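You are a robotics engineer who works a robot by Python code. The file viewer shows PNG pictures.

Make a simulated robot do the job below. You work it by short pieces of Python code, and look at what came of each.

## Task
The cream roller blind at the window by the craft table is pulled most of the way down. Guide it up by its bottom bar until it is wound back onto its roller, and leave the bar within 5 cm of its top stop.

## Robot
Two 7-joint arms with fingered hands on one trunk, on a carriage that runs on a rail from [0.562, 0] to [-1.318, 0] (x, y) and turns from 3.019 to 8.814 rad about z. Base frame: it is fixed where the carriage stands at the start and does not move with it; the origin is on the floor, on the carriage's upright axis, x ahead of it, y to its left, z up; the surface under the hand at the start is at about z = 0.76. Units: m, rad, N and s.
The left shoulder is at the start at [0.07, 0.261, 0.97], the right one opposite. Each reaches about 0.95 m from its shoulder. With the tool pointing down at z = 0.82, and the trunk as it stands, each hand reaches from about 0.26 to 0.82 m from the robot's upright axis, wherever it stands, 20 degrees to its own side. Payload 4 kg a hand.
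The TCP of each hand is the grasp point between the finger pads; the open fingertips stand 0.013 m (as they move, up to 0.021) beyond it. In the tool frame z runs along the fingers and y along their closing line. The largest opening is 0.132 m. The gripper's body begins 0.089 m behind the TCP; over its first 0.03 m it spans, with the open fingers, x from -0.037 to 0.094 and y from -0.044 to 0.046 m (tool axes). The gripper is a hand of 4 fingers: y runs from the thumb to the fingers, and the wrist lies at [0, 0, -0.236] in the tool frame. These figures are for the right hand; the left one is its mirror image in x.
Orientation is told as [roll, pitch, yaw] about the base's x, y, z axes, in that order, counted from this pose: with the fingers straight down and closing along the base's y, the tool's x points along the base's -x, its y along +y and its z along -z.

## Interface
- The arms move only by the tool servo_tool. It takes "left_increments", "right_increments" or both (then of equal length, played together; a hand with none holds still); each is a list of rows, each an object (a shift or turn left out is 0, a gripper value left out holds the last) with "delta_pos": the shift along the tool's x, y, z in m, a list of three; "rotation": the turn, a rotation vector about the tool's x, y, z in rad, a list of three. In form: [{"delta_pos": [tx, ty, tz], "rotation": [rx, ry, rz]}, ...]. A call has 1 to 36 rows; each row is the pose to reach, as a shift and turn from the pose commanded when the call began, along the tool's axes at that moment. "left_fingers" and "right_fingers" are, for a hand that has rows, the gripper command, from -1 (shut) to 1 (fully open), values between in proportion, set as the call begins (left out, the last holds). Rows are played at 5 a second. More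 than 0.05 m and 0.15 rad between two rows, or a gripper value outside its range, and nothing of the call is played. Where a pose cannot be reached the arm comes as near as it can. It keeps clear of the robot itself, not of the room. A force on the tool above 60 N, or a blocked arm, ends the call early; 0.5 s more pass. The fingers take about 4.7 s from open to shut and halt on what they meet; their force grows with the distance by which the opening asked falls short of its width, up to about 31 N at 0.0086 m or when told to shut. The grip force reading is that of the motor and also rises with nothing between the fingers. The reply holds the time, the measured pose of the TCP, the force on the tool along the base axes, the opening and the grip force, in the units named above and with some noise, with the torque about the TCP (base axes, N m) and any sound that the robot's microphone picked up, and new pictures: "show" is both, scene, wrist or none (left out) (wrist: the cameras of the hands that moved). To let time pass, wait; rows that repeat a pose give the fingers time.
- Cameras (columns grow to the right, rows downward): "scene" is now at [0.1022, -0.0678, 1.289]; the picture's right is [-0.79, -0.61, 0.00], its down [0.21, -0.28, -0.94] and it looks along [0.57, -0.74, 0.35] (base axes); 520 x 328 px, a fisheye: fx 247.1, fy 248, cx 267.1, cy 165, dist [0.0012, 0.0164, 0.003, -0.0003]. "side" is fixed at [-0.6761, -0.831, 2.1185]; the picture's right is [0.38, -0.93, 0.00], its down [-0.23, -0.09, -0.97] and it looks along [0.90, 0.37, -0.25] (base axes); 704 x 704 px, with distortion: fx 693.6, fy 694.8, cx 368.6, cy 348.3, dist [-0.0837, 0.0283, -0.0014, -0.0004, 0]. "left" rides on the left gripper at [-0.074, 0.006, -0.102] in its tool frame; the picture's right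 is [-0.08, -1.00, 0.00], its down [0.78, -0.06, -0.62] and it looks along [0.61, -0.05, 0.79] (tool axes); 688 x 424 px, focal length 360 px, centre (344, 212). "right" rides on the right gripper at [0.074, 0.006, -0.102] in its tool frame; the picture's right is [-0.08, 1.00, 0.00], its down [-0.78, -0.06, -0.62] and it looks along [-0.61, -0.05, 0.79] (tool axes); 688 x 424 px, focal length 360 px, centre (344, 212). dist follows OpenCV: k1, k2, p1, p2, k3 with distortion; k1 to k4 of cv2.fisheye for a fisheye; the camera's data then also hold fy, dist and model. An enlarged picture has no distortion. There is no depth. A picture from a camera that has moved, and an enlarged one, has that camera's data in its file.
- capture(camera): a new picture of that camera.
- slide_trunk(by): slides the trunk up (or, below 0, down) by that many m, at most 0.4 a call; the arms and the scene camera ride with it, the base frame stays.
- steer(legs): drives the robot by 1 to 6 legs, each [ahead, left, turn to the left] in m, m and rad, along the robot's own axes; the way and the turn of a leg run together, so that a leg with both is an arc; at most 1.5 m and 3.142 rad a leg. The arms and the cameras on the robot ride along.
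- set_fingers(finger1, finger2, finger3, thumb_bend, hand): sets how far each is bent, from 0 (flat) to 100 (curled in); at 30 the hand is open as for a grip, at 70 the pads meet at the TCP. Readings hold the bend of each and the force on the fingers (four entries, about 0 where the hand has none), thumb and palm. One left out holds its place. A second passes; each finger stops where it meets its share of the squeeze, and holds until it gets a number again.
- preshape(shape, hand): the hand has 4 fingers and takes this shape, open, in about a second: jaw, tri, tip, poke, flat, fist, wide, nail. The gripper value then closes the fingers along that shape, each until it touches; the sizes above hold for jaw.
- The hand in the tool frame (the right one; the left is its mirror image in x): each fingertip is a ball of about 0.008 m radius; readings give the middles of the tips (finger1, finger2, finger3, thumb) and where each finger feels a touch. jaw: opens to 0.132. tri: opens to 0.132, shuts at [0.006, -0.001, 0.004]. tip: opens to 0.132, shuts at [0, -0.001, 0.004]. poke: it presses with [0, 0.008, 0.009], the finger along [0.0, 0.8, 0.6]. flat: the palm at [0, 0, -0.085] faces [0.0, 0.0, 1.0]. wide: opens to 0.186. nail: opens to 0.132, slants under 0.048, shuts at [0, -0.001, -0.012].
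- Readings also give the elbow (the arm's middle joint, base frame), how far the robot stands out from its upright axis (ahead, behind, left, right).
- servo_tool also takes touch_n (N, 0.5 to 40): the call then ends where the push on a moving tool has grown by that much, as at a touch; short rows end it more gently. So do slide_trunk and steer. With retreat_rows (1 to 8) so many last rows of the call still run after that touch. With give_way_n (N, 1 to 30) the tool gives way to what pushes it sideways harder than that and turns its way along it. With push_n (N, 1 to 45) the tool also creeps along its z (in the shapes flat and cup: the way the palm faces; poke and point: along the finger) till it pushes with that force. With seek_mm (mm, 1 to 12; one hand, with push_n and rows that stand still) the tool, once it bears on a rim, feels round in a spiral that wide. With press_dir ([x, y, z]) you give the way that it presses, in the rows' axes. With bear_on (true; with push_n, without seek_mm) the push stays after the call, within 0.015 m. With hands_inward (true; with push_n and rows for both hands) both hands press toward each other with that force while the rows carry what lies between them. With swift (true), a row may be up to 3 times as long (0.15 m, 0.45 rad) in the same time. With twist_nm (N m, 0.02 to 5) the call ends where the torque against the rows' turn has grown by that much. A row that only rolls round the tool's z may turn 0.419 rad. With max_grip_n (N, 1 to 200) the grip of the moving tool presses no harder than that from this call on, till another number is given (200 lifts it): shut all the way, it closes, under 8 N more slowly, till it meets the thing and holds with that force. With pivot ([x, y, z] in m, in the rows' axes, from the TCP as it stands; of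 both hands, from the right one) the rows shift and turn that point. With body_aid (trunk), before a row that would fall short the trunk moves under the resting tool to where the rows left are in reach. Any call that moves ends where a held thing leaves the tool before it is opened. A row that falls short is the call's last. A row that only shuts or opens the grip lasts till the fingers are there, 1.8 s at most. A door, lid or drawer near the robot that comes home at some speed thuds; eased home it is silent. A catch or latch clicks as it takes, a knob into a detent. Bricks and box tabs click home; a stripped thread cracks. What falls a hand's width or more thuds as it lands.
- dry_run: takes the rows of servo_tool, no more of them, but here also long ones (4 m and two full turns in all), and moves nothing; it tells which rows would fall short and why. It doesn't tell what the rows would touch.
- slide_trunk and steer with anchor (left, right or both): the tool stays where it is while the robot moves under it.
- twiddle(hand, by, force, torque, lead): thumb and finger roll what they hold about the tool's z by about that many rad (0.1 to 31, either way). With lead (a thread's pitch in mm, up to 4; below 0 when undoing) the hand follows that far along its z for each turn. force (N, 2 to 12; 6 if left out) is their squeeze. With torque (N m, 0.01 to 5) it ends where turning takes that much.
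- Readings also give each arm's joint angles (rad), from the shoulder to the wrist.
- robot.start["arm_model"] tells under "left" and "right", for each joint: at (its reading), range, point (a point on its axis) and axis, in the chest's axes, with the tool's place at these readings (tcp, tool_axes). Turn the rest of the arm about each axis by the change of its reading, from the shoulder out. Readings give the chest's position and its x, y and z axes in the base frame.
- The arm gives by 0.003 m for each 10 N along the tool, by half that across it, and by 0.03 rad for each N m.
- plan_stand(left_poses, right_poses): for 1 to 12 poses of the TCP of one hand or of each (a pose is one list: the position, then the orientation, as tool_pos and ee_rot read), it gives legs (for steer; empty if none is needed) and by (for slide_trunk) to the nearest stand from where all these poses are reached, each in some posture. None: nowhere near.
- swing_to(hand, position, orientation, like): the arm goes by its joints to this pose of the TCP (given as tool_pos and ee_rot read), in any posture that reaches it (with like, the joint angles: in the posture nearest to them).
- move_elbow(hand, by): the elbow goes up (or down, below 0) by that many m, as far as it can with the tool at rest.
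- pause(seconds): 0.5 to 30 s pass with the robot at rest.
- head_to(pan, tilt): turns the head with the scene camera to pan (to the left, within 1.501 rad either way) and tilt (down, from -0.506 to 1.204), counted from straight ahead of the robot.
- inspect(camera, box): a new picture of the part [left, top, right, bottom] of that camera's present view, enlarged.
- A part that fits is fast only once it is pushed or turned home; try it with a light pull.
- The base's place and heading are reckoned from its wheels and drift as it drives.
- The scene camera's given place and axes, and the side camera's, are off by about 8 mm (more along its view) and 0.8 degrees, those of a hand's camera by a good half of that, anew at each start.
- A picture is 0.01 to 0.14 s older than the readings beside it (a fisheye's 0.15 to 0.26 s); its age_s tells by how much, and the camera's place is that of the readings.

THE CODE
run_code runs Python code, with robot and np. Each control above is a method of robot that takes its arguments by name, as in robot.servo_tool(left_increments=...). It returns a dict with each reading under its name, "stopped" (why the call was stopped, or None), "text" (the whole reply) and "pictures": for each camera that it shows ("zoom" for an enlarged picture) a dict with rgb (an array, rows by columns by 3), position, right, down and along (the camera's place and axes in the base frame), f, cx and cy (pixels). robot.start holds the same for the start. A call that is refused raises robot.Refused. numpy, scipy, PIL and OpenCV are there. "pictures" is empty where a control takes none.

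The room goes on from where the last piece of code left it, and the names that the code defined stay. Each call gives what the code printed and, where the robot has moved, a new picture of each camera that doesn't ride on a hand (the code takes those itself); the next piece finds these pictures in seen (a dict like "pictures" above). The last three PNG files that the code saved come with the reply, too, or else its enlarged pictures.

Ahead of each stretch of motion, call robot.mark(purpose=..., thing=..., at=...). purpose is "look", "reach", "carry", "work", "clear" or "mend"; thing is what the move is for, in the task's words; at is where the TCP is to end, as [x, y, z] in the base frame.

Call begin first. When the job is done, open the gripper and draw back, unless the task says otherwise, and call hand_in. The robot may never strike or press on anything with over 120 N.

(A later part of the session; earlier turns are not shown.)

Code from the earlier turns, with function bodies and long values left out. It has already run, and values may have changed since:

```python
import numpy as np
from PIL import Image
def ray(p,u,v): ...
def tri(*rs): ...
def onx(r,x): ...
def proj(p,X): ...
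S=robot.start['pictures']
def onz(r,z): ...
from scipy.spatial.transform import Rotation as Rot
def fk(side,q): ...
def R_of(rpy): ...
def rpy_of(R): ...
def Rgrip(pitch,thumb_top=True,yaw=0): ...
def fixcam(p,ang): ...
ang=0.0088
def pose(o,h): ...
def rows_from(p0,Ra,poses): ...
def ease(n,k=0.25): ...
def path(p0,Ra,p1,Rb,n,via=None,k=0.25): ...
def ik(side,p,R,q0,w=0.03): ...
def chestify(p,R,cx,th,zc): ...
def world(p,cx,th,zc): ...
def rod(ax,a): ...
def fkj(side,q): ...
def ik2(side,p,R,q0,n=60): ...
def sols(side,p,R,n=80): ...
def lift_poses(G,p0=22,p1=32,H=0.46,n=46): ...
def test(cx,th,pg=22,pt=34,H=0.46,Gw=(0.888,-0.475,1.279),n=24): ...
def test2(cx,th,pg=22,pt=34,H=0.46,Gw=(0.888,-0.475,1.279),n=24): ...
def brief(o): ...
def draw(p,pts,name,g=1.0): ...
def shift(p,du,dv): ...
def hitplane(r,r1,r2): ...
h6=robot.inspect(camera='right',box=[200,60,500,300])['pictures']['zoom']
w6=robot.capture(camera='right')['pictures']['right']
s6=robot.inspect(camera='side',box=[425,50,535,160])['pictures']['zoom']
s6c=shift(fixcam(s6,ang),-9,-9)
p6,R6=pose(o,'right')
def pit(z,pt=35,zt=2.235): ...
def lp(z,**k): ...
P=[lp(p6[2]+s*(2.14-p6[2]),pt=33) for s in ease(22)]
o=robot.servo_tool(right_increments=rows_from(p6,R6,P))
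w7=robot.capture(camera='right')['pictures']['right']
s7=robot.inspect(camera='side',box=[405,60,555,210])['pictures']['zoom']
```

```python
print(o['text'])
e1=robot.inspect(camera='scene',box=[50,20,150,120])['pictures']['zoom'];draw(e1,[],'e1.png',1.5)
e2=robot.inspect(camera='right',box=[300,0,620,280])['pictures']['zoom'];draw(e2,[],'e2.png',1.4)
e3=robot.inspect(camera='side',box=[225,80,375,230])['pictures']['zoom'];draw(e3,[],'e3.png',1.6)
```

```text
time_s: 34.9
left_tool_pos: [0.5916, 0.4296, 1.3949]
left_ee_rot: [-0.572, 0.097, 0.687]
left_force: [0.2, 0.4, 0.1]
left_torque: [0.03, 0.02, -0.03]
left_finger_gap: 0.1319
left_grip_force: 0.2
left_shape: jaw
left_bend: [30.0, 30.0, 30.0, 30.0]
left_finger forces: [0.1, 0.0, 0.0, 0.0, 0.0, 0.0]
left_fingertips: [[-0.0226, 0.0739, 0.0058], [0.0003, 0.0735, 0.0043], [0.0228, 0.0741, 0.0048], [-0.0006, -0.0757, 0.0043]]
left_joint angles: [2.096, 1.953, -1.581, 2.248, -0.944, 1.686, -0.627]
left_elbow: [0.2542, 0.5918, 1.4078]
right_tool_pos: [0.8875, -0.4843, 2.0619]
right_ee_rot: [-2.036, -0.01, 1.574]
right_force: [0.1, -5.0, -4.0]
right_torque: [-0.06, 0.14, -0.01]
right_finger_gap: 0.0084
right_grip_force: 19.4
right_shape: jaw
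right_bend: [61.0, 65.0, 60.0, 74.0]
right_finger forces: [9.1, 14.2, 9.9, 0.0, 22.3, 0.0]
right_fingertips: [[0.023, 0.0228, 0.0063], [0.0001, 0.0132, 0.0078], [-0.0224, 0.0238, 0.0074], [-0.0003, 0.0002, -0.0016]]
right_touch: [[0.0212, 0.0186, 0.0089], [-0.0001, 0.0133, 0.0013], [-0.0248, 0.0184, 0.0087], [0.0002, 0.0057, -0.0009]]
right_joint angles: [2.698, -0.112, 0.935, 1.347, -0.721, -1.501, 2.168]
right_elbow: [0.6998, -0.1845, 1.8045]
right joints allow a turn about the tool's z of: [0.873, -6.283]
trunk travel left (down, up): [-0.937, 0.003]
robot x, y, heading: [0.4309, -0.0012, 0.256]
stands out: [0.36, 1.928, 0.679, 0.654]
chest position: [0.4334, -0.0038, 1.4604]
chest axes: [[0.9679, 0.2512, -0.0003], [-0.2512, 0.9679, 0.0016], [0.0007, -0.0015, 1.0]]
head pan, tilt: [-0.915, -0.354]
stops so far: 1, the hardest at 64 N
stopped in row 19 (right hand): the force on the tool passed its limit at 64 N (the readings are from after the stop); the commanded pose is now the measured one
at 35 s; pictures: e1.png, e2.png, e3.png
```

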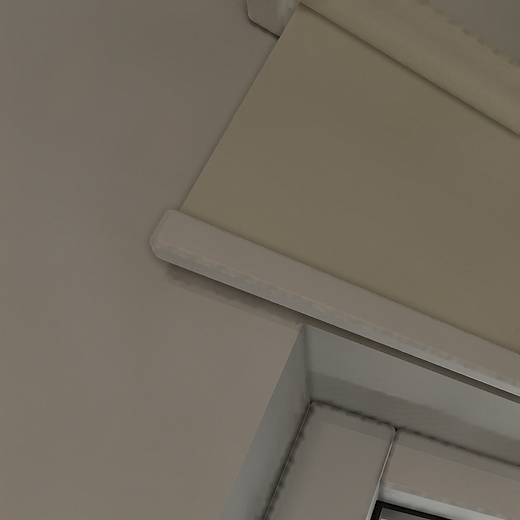

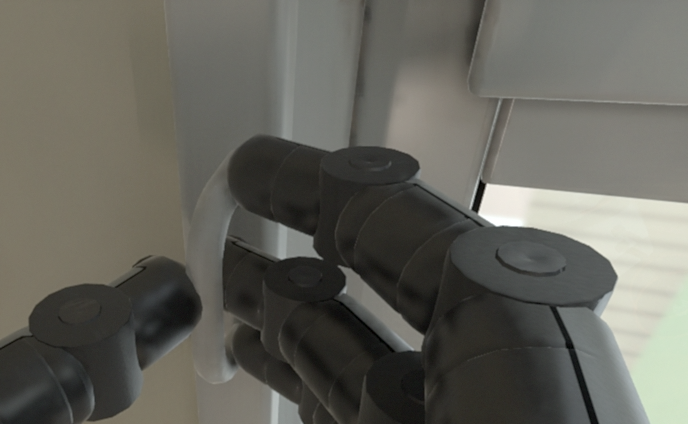

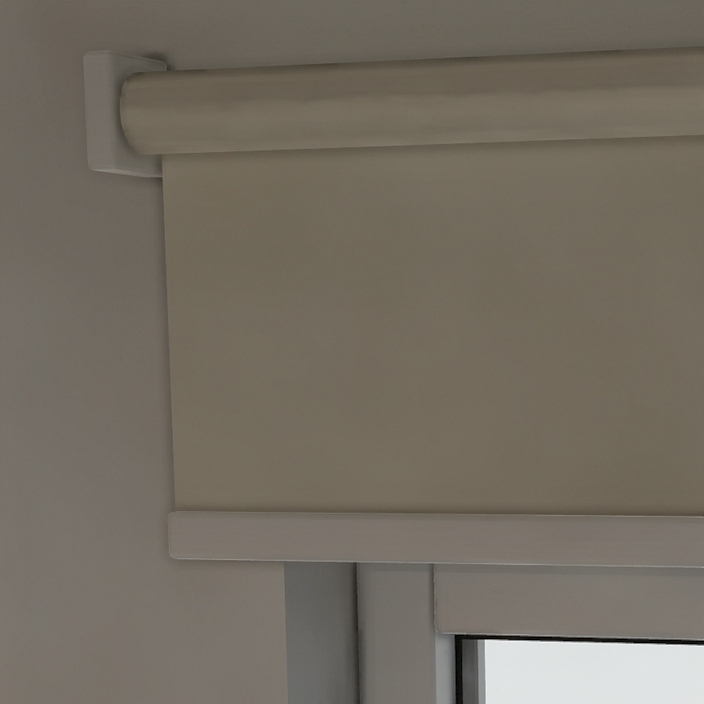

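```python
s7c=shift(fixcam(s7,ang),-6.5,-6.5)
print('bar top/bottom now',onx(ray(s7c,480,616),0.915),onx(ray(s7c,480,670),0.915))
p7,R7=pose(o,'right')
robot.mark(purpose='work',thing='bottom bar of the roller blind, up to its top stop',at=[float(p7[0]),float(p7[1]),2.10])
P=[(p7+[0,0,0.004*(i+1)],R7) for i in range(20)]
o=robot.servo_tool(right_increments=rows_from(p7,R7,P),touch_n=8);brief(o)
w8=robot.capture(camera='right')['pictures']['right'];draw(w8,[],'w8.png',1.4)
e4=robot.inspect(camera='side',box=[225,80,375,230])['pictures']['zoom'];draw(e4,[],'e4.png',1.6)
s8=robot.inspect(camera='side',box=[405,80,555,230])['pictures']['zoom'];draw(s8,[],'s8.png',1.6)
```

```text
bar top/bottom now [ 0.915  -0.5411  2.0709] [ 0.915  -0.5425  2.045 ]
stopped stopped in row 3 (right hand): the force on the tool changed by as much as was asked; the commanded pose now lies on the row's line, as far along as the tool got
time_s 35.9
right_tool_pos [0.8887, -0.4852, 2.0618]
right_ee_rot [-2.038, -0.009, 1.57]
right_force [0.4, -1.1, -5.6]
right_torque [-0.01, 0.23, -0.08]
right_finger_gap 0.008
right_grip_force 20.3
right_finger forces [11.5, 14.5, 10.1, 0.0, 21.5, 0.0]
right_fingertips [[0.0232, 0.0219, 0.0069], [0.0001, 0.0132, 0.0078], [-0.0225, 0.0232, 0.0066], [-0.0004, -0.0011, -0.0022]]
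right_joint angles [2.695, -0.112, 0.935, 1.351, -0.717, -1.501, 2.164]
right_elbow [0.7009, -0.1799, 1.8038]
trunk travel left (down, up) [-0.938, 0.002]
robot x, y, heading [0.4308, -0.0012, 0.256]
chest position [0.433, -0.0038, 1.4601]
** right_touch [[0.0205, 0.0185, 0.0101], [0.0007, 0.0122, 0.0014], [-0.0251, 0.0179, 0.0094], [0.0006, 0.0041, -0.0013]]
** right joints allow a turn about the tool's z of [0.873, -6.283]
** stops so far 1, the hardest at 64 N
** stopped in row 3 (right hand) the force on the tool changed by as much as was asked; the commanded pose now lies on the row's line, as far along as the tool got
at 36 s; pictures: scene, side, w8.png, e4.png, s8.png
```

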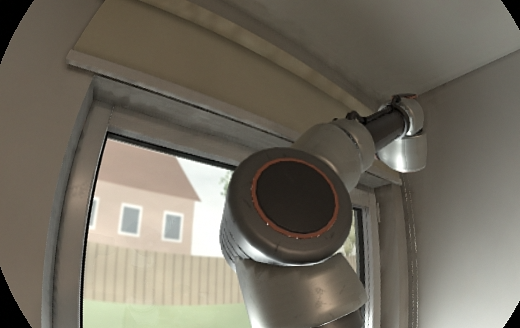

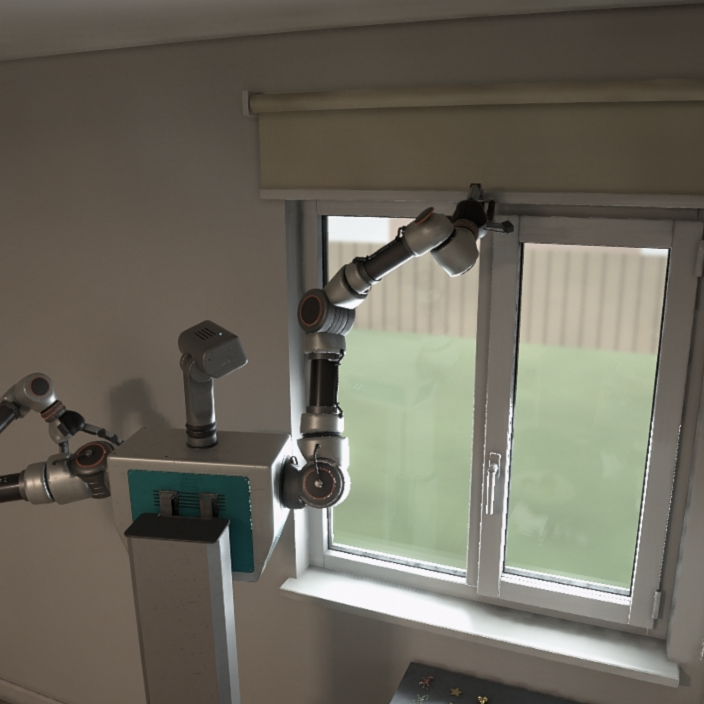

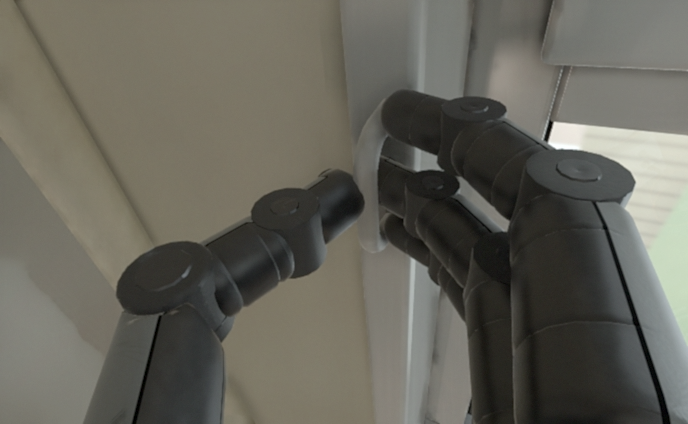

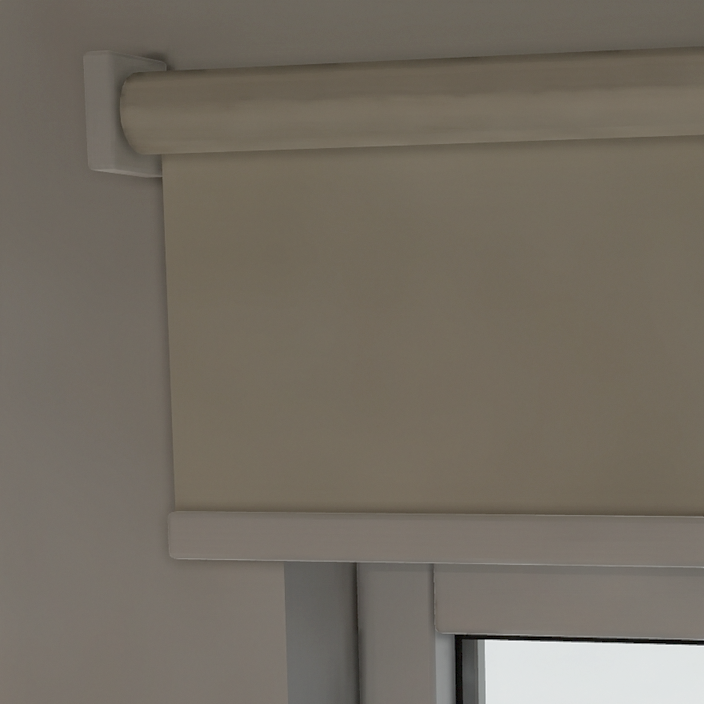

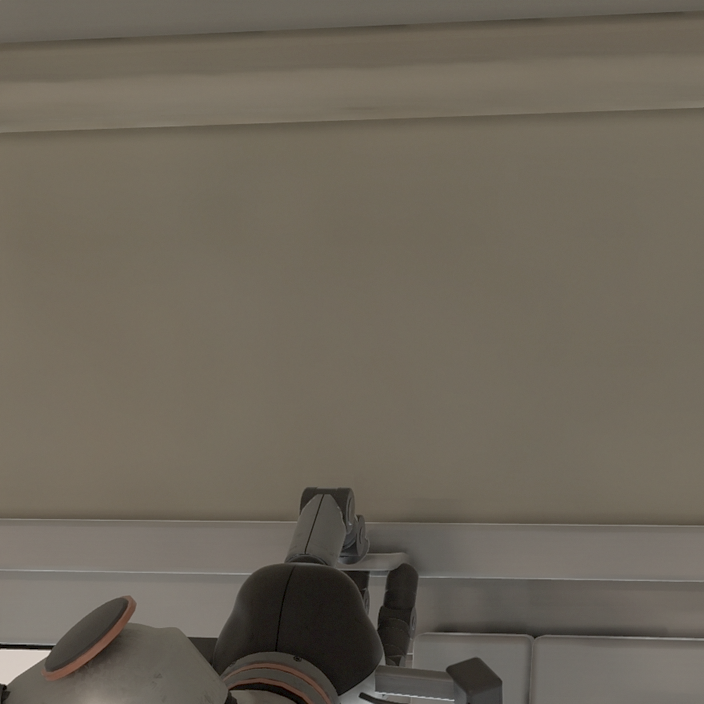

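```python
e4c=shift(fixcam(e4,ang),-6.5,-6.5)
print('bar left end bottom front',tri(ray(e4c,172,558),ray(e1,158,247)),'top',tri(ray(e4c,171,512),ray(e1,177,209)))
Pb=onx(ray(e4c,172,558),0.914);du=np.array([158,247])-proj(e1,Pb);print(Pb,du)
e1c=shift(e1,*du)
print('lintel corner',hitplane(ray(e1c,303,325),ray(e4c,284,565),ray(e4c,288,700)))
print('bar back bottom',onz(ray(e1c,300,315),Pb[2]),'front',onz(ray(e1c,300,300),Pb[2]))
f1=robot.inspect(camera='scene',box=[355,130,445,220])['pictures']['zoom'];draw(f1,[],'f1.png',1.5)
f2=robot.inspect(camera='side',box=[554,90,704,240])['pictures']['zoom'];draw(f2,[],'f2.png',1.6)
f3=robot.inspect(camera='right',box=[330,230,520,424])['pictures']['zoom'];draw(f3,[],'f3.png',1.5)
```

```text
bar left end bottom front (array([0.9135, 0.0898, 2.0413]), [0.007240133475138052, 0.00724013347513803]) top (array([0.9135, 0.0897, 2.0666]), [0.00686992089094036, 0.006869920890940216])
[0.914  0.0981 2.0431] [42.4412 27.0436]
lintel corner [0.9683 0.057  2.0675]
bar back bottom [0.9249 0.0491 2.0431] front [0.9123 0.0482 2.0431]
at 36 s; pictures: f1.png, f2.png, f3.png
```

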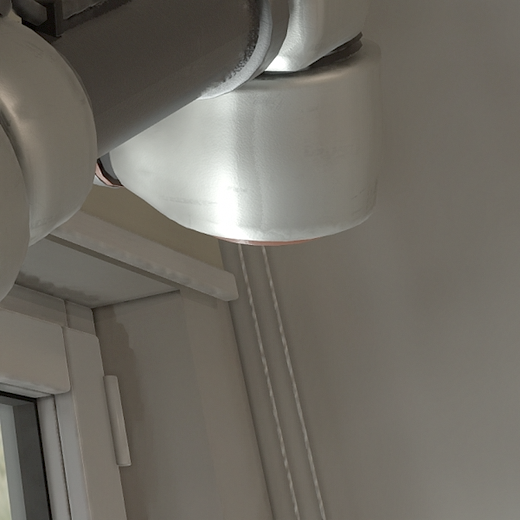

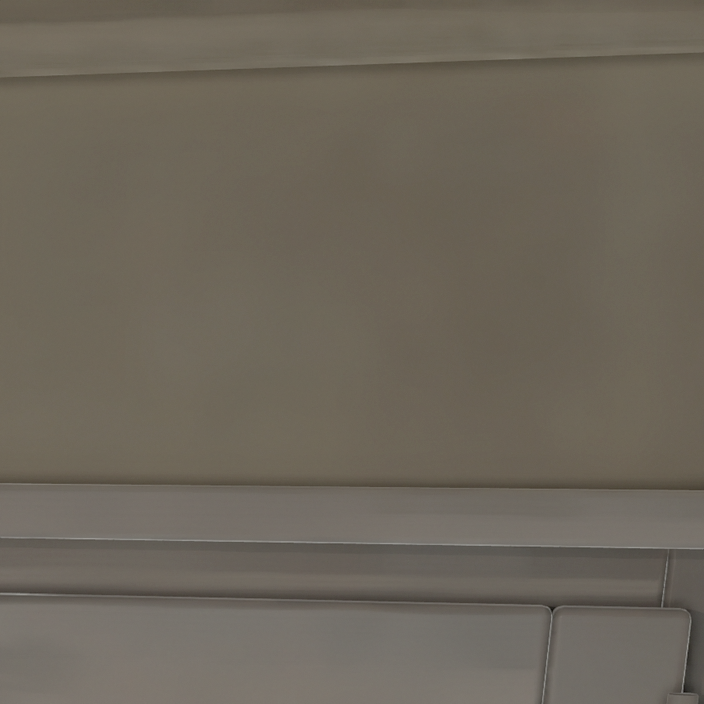

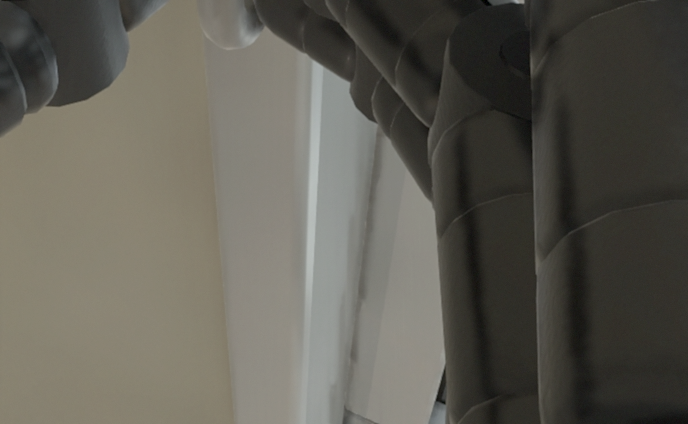

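```python
robot.mark(purpose='clear',thing='bottom bar of the roller blind',at=[0.77,-0.50,1.96])
o=robot.servo_tool(right_increments=[{'delta_pos':[0,0,0]}],right_fingers=-0.2);brief(o)
w9=robot.capture(camera='right')['pictures']['right'];draw(w9,[],'w9.png',1.4)
e5=robot.inspect(camera='side',box=[225,80,375,230])['pictures']['zoom'];draw(e5,[],'e5.png',1.6)
```

```text
stopped None
time_s 38.2
right_tool_pos [0.8869, -0.4804, 2.0611]
right_ee_rot [-2.041, -0.007, 1.57]
right_force [-0.1, 0.0, 0.7]
right_torque [0.01, 0.01, -0.03]
right_finger_gap 0.0529
right_grip_force 0.0
right_finger forces [0.1, 0.0, 0.0, 0.0, 0.0, 0.0]
right_fingertips [[0.0231, 0.0346, 0.0054], [0.0004, 0.0352, 0.0059], [-0.0224, 0.0345, 0.0056], [0.0001, -0.0347, 0.0029]]
right_joint angles [2.695, -0.112, 0.937, 1.353, -0.716, -1.499, 2.164]
right_elbow [0.7009, -0.1799, 1.8038]
trunk travel left (down, up) [-0.939, 0.001]
robot x, y, heading [0.4308, -0.0012, 0.256]
chest position [0.4308, 0.0006, 1.4618]
** left_mean force [-0.08, -0.26, -0.16]
** right_mean force [0.08, -1.21, -1.29]
** right joints allow a turn about the tool's z of [1.047, -6.283]
** stops so far 1, the hardest at 64 N
at 38 s; pictures: scene, side, w9.png, e5.png
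```

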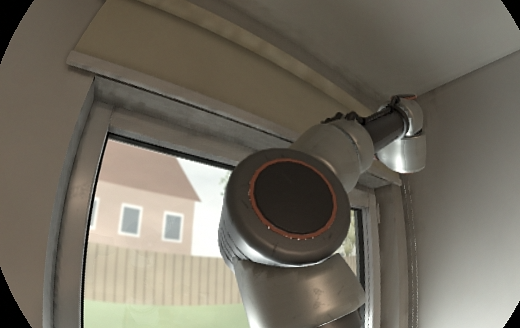

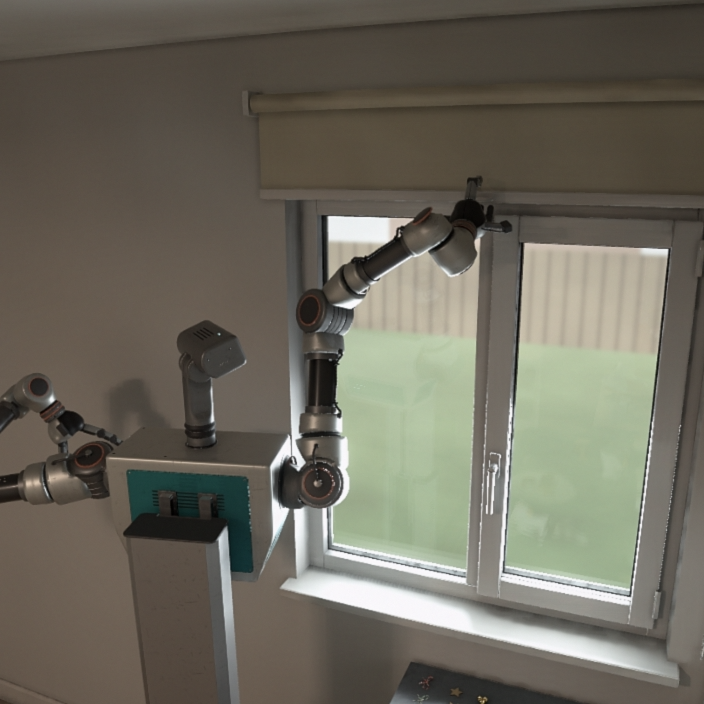

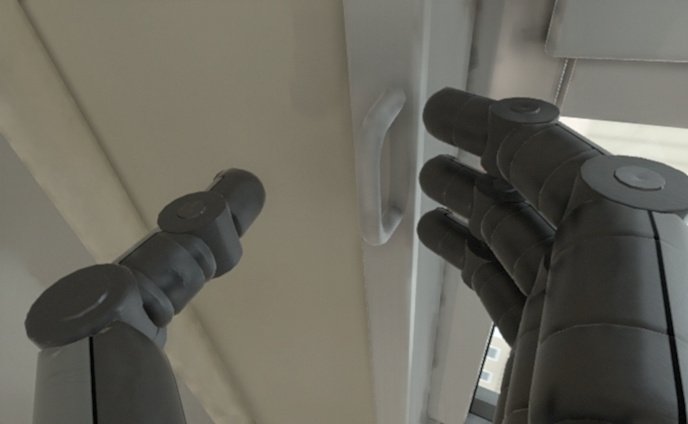

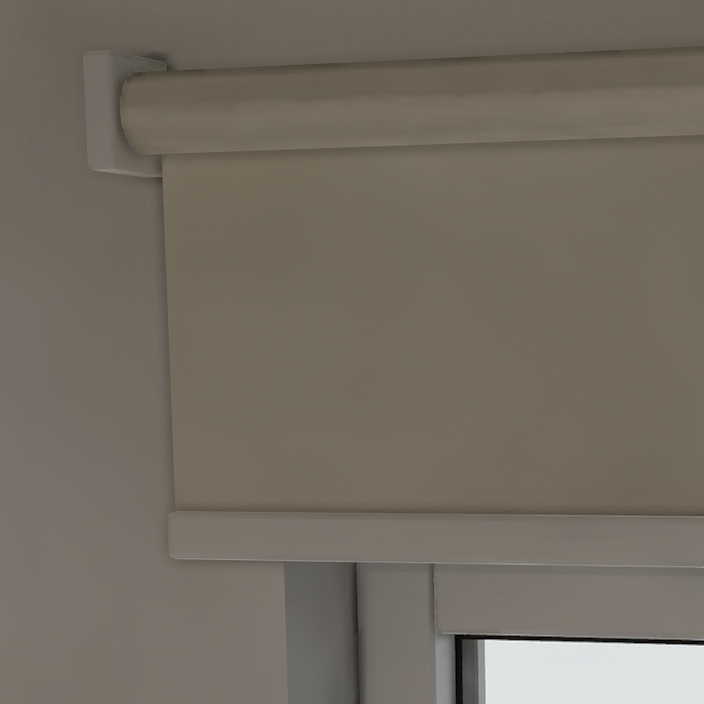

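```python
p9,R9=pose(o,'right')
end=p9-0.16*R9[:,2]+[0,-0.03,0]
rows=rows_from(p9,R9,path(p9,R9,end,R9,11,via=p9-0.08*R9[:,2]))
t=robot.dry_run(right_increments=rows)['text'];print(t)
if t.startswith('every row'):
    robot.mark(purpose='clear',thing='bottom bar of the roller blind',at=[float(v) for v in end])
    o=robot.servo_tool(right_increments=rows,right_fingers=1);brief(o)
    e6=robot.inspect(camera='side',box=[225,80,375,230])['pictures']['zoom'];draw(e6,[],'e6.png',1.6)
    z10=robot.inspect(camera='side',box=[400,500,704,704])['pictures']['zoom'];draw(z10,[],'z10.png')
    w10=robot.capture(camera='right')['pictures']['right'];draw(w10,[],'w10.png',1.4)
```

```text
every row is in reach
right fingertips at the last pose, as now bent (base frame): [[0.765, -0.534, 1.961], [0.766, -0.511, 1.962], [0.765, -0.488, 1.962], [0.731, -0.512, 2.023]]
stopped None
time_s 40.8
right_tool_pos [0.7444, -0.5125, 1.9897]
right_ee_rot [-2.043, -0.008, 1.578]
right_force [0.3, -0.2, 0.1]
right_torque [0.0, 0.0, 0.02]
right_finger_gap 0.1321
right_grip_force 0.0
right_finger forces [0.1, 0.0, 0.1, 0.1, 0.1, 0.0]
right_fingertips [[0.023, 0.0749, 0.0056], [-0.001, 0.074, 0.0057], [-0.0233, 0.0745, 0.0064], [-0.0007, -0.0752, 0.0037]]
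right_joint angles [2.871, -0.101, 0.841, 1.583, -0.846, -1.84, 2.014]
right_elbow [0.6381, -0.2017, 1.8254]
trunk travel left (down, up) [-0.939, 0.001]
robot x, y, heading [0.4308, -0.0012, 0.256]
chest position [0.4309, 0.0002, 1.4618]
** right joints allow a turn about the tool's z of [1.047, -5.061]
** stops so far 1, the hardest at 64 N
at 41 s; pictures: scene, side, e6.png, z10.png, w10.png
```

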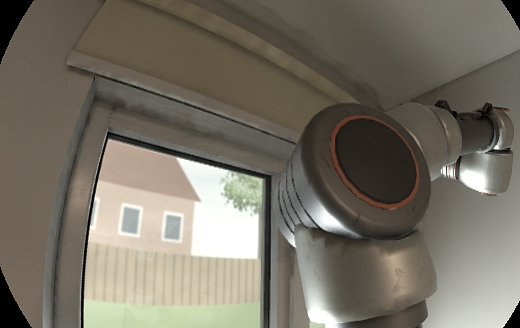

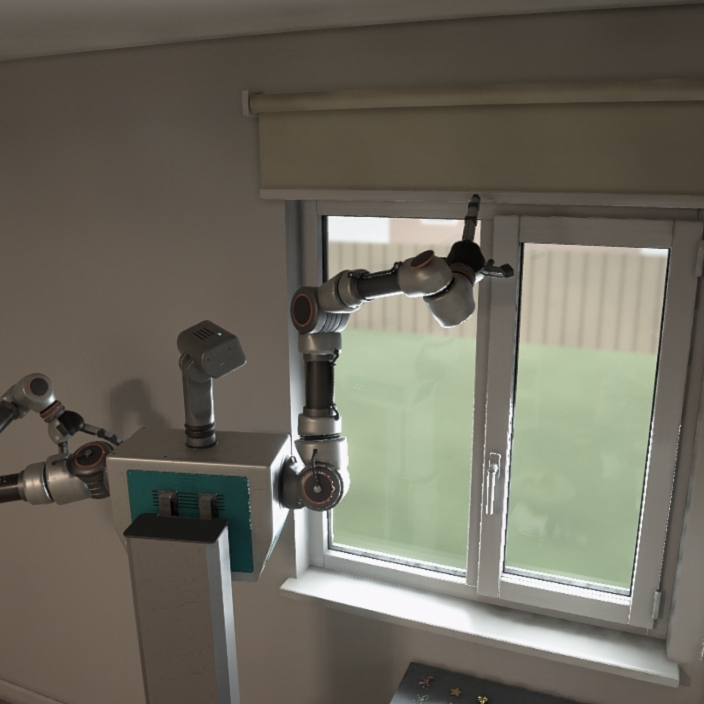

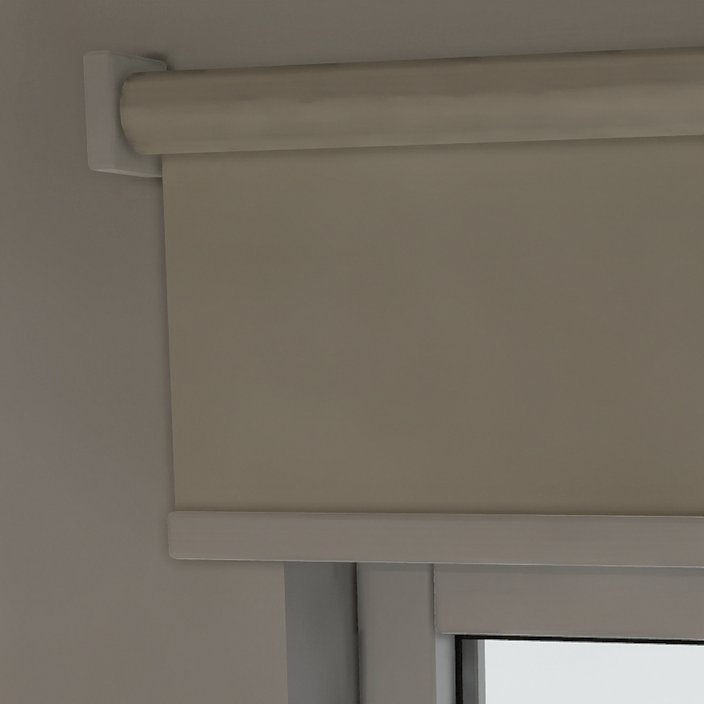

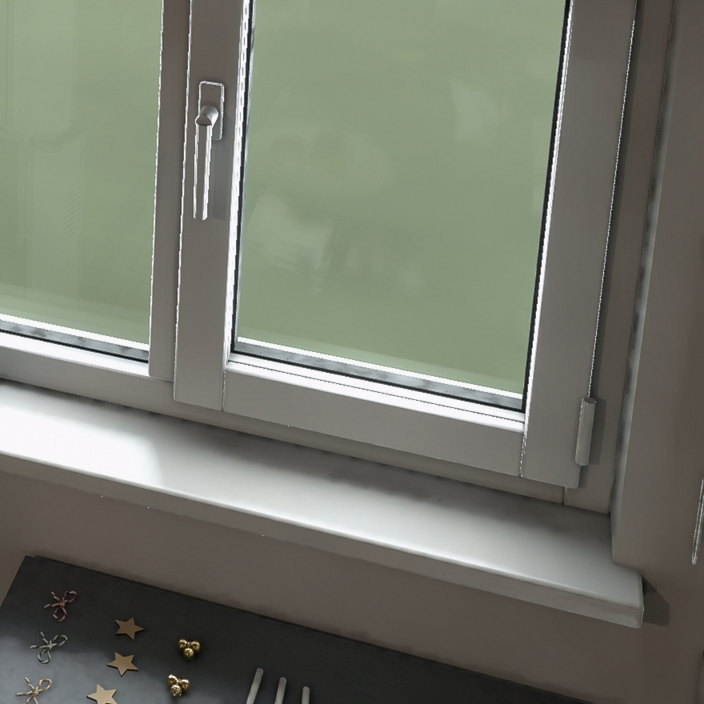

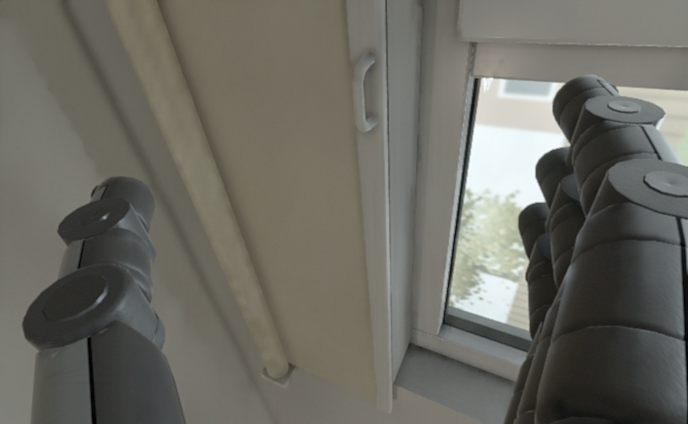

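```python
l2=robot.capture(camera='left')['pictures']['left']
pts=[onz(ray(S['left'],u,v),z) for u,v,z in((622,188,0.80),(680,228,0.77),(540,320,0.77),(650,385,0.76),(605,395,0.80))]+[onz(ray(S['right'],200,85),0.77)]
draw(l2,pts,'l2.png',1.2)
```

```text
l2.png 346.4 232.0 2.3
l2.png 352.6 252.3 2.0
l2.png 288.7 297.9 2.1
l2.png 313.7 339.1 1.6
l2.png 298.1 345.2 1.8
l2.png 389.9 207.1 2.1
at 41 s; pictures: l2.png
```

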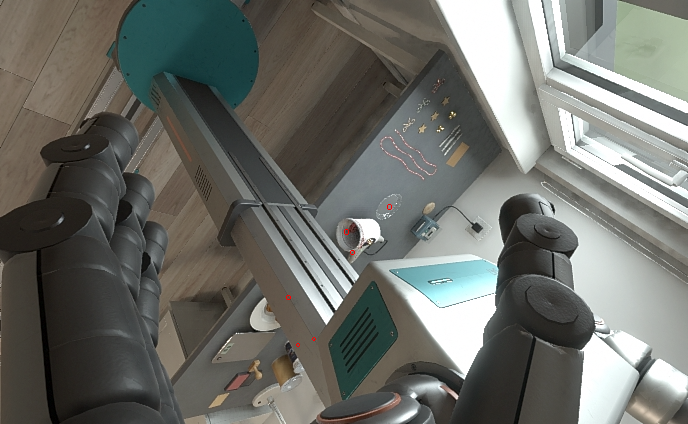

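Request:
hand_in()

```text
Handed in.
```

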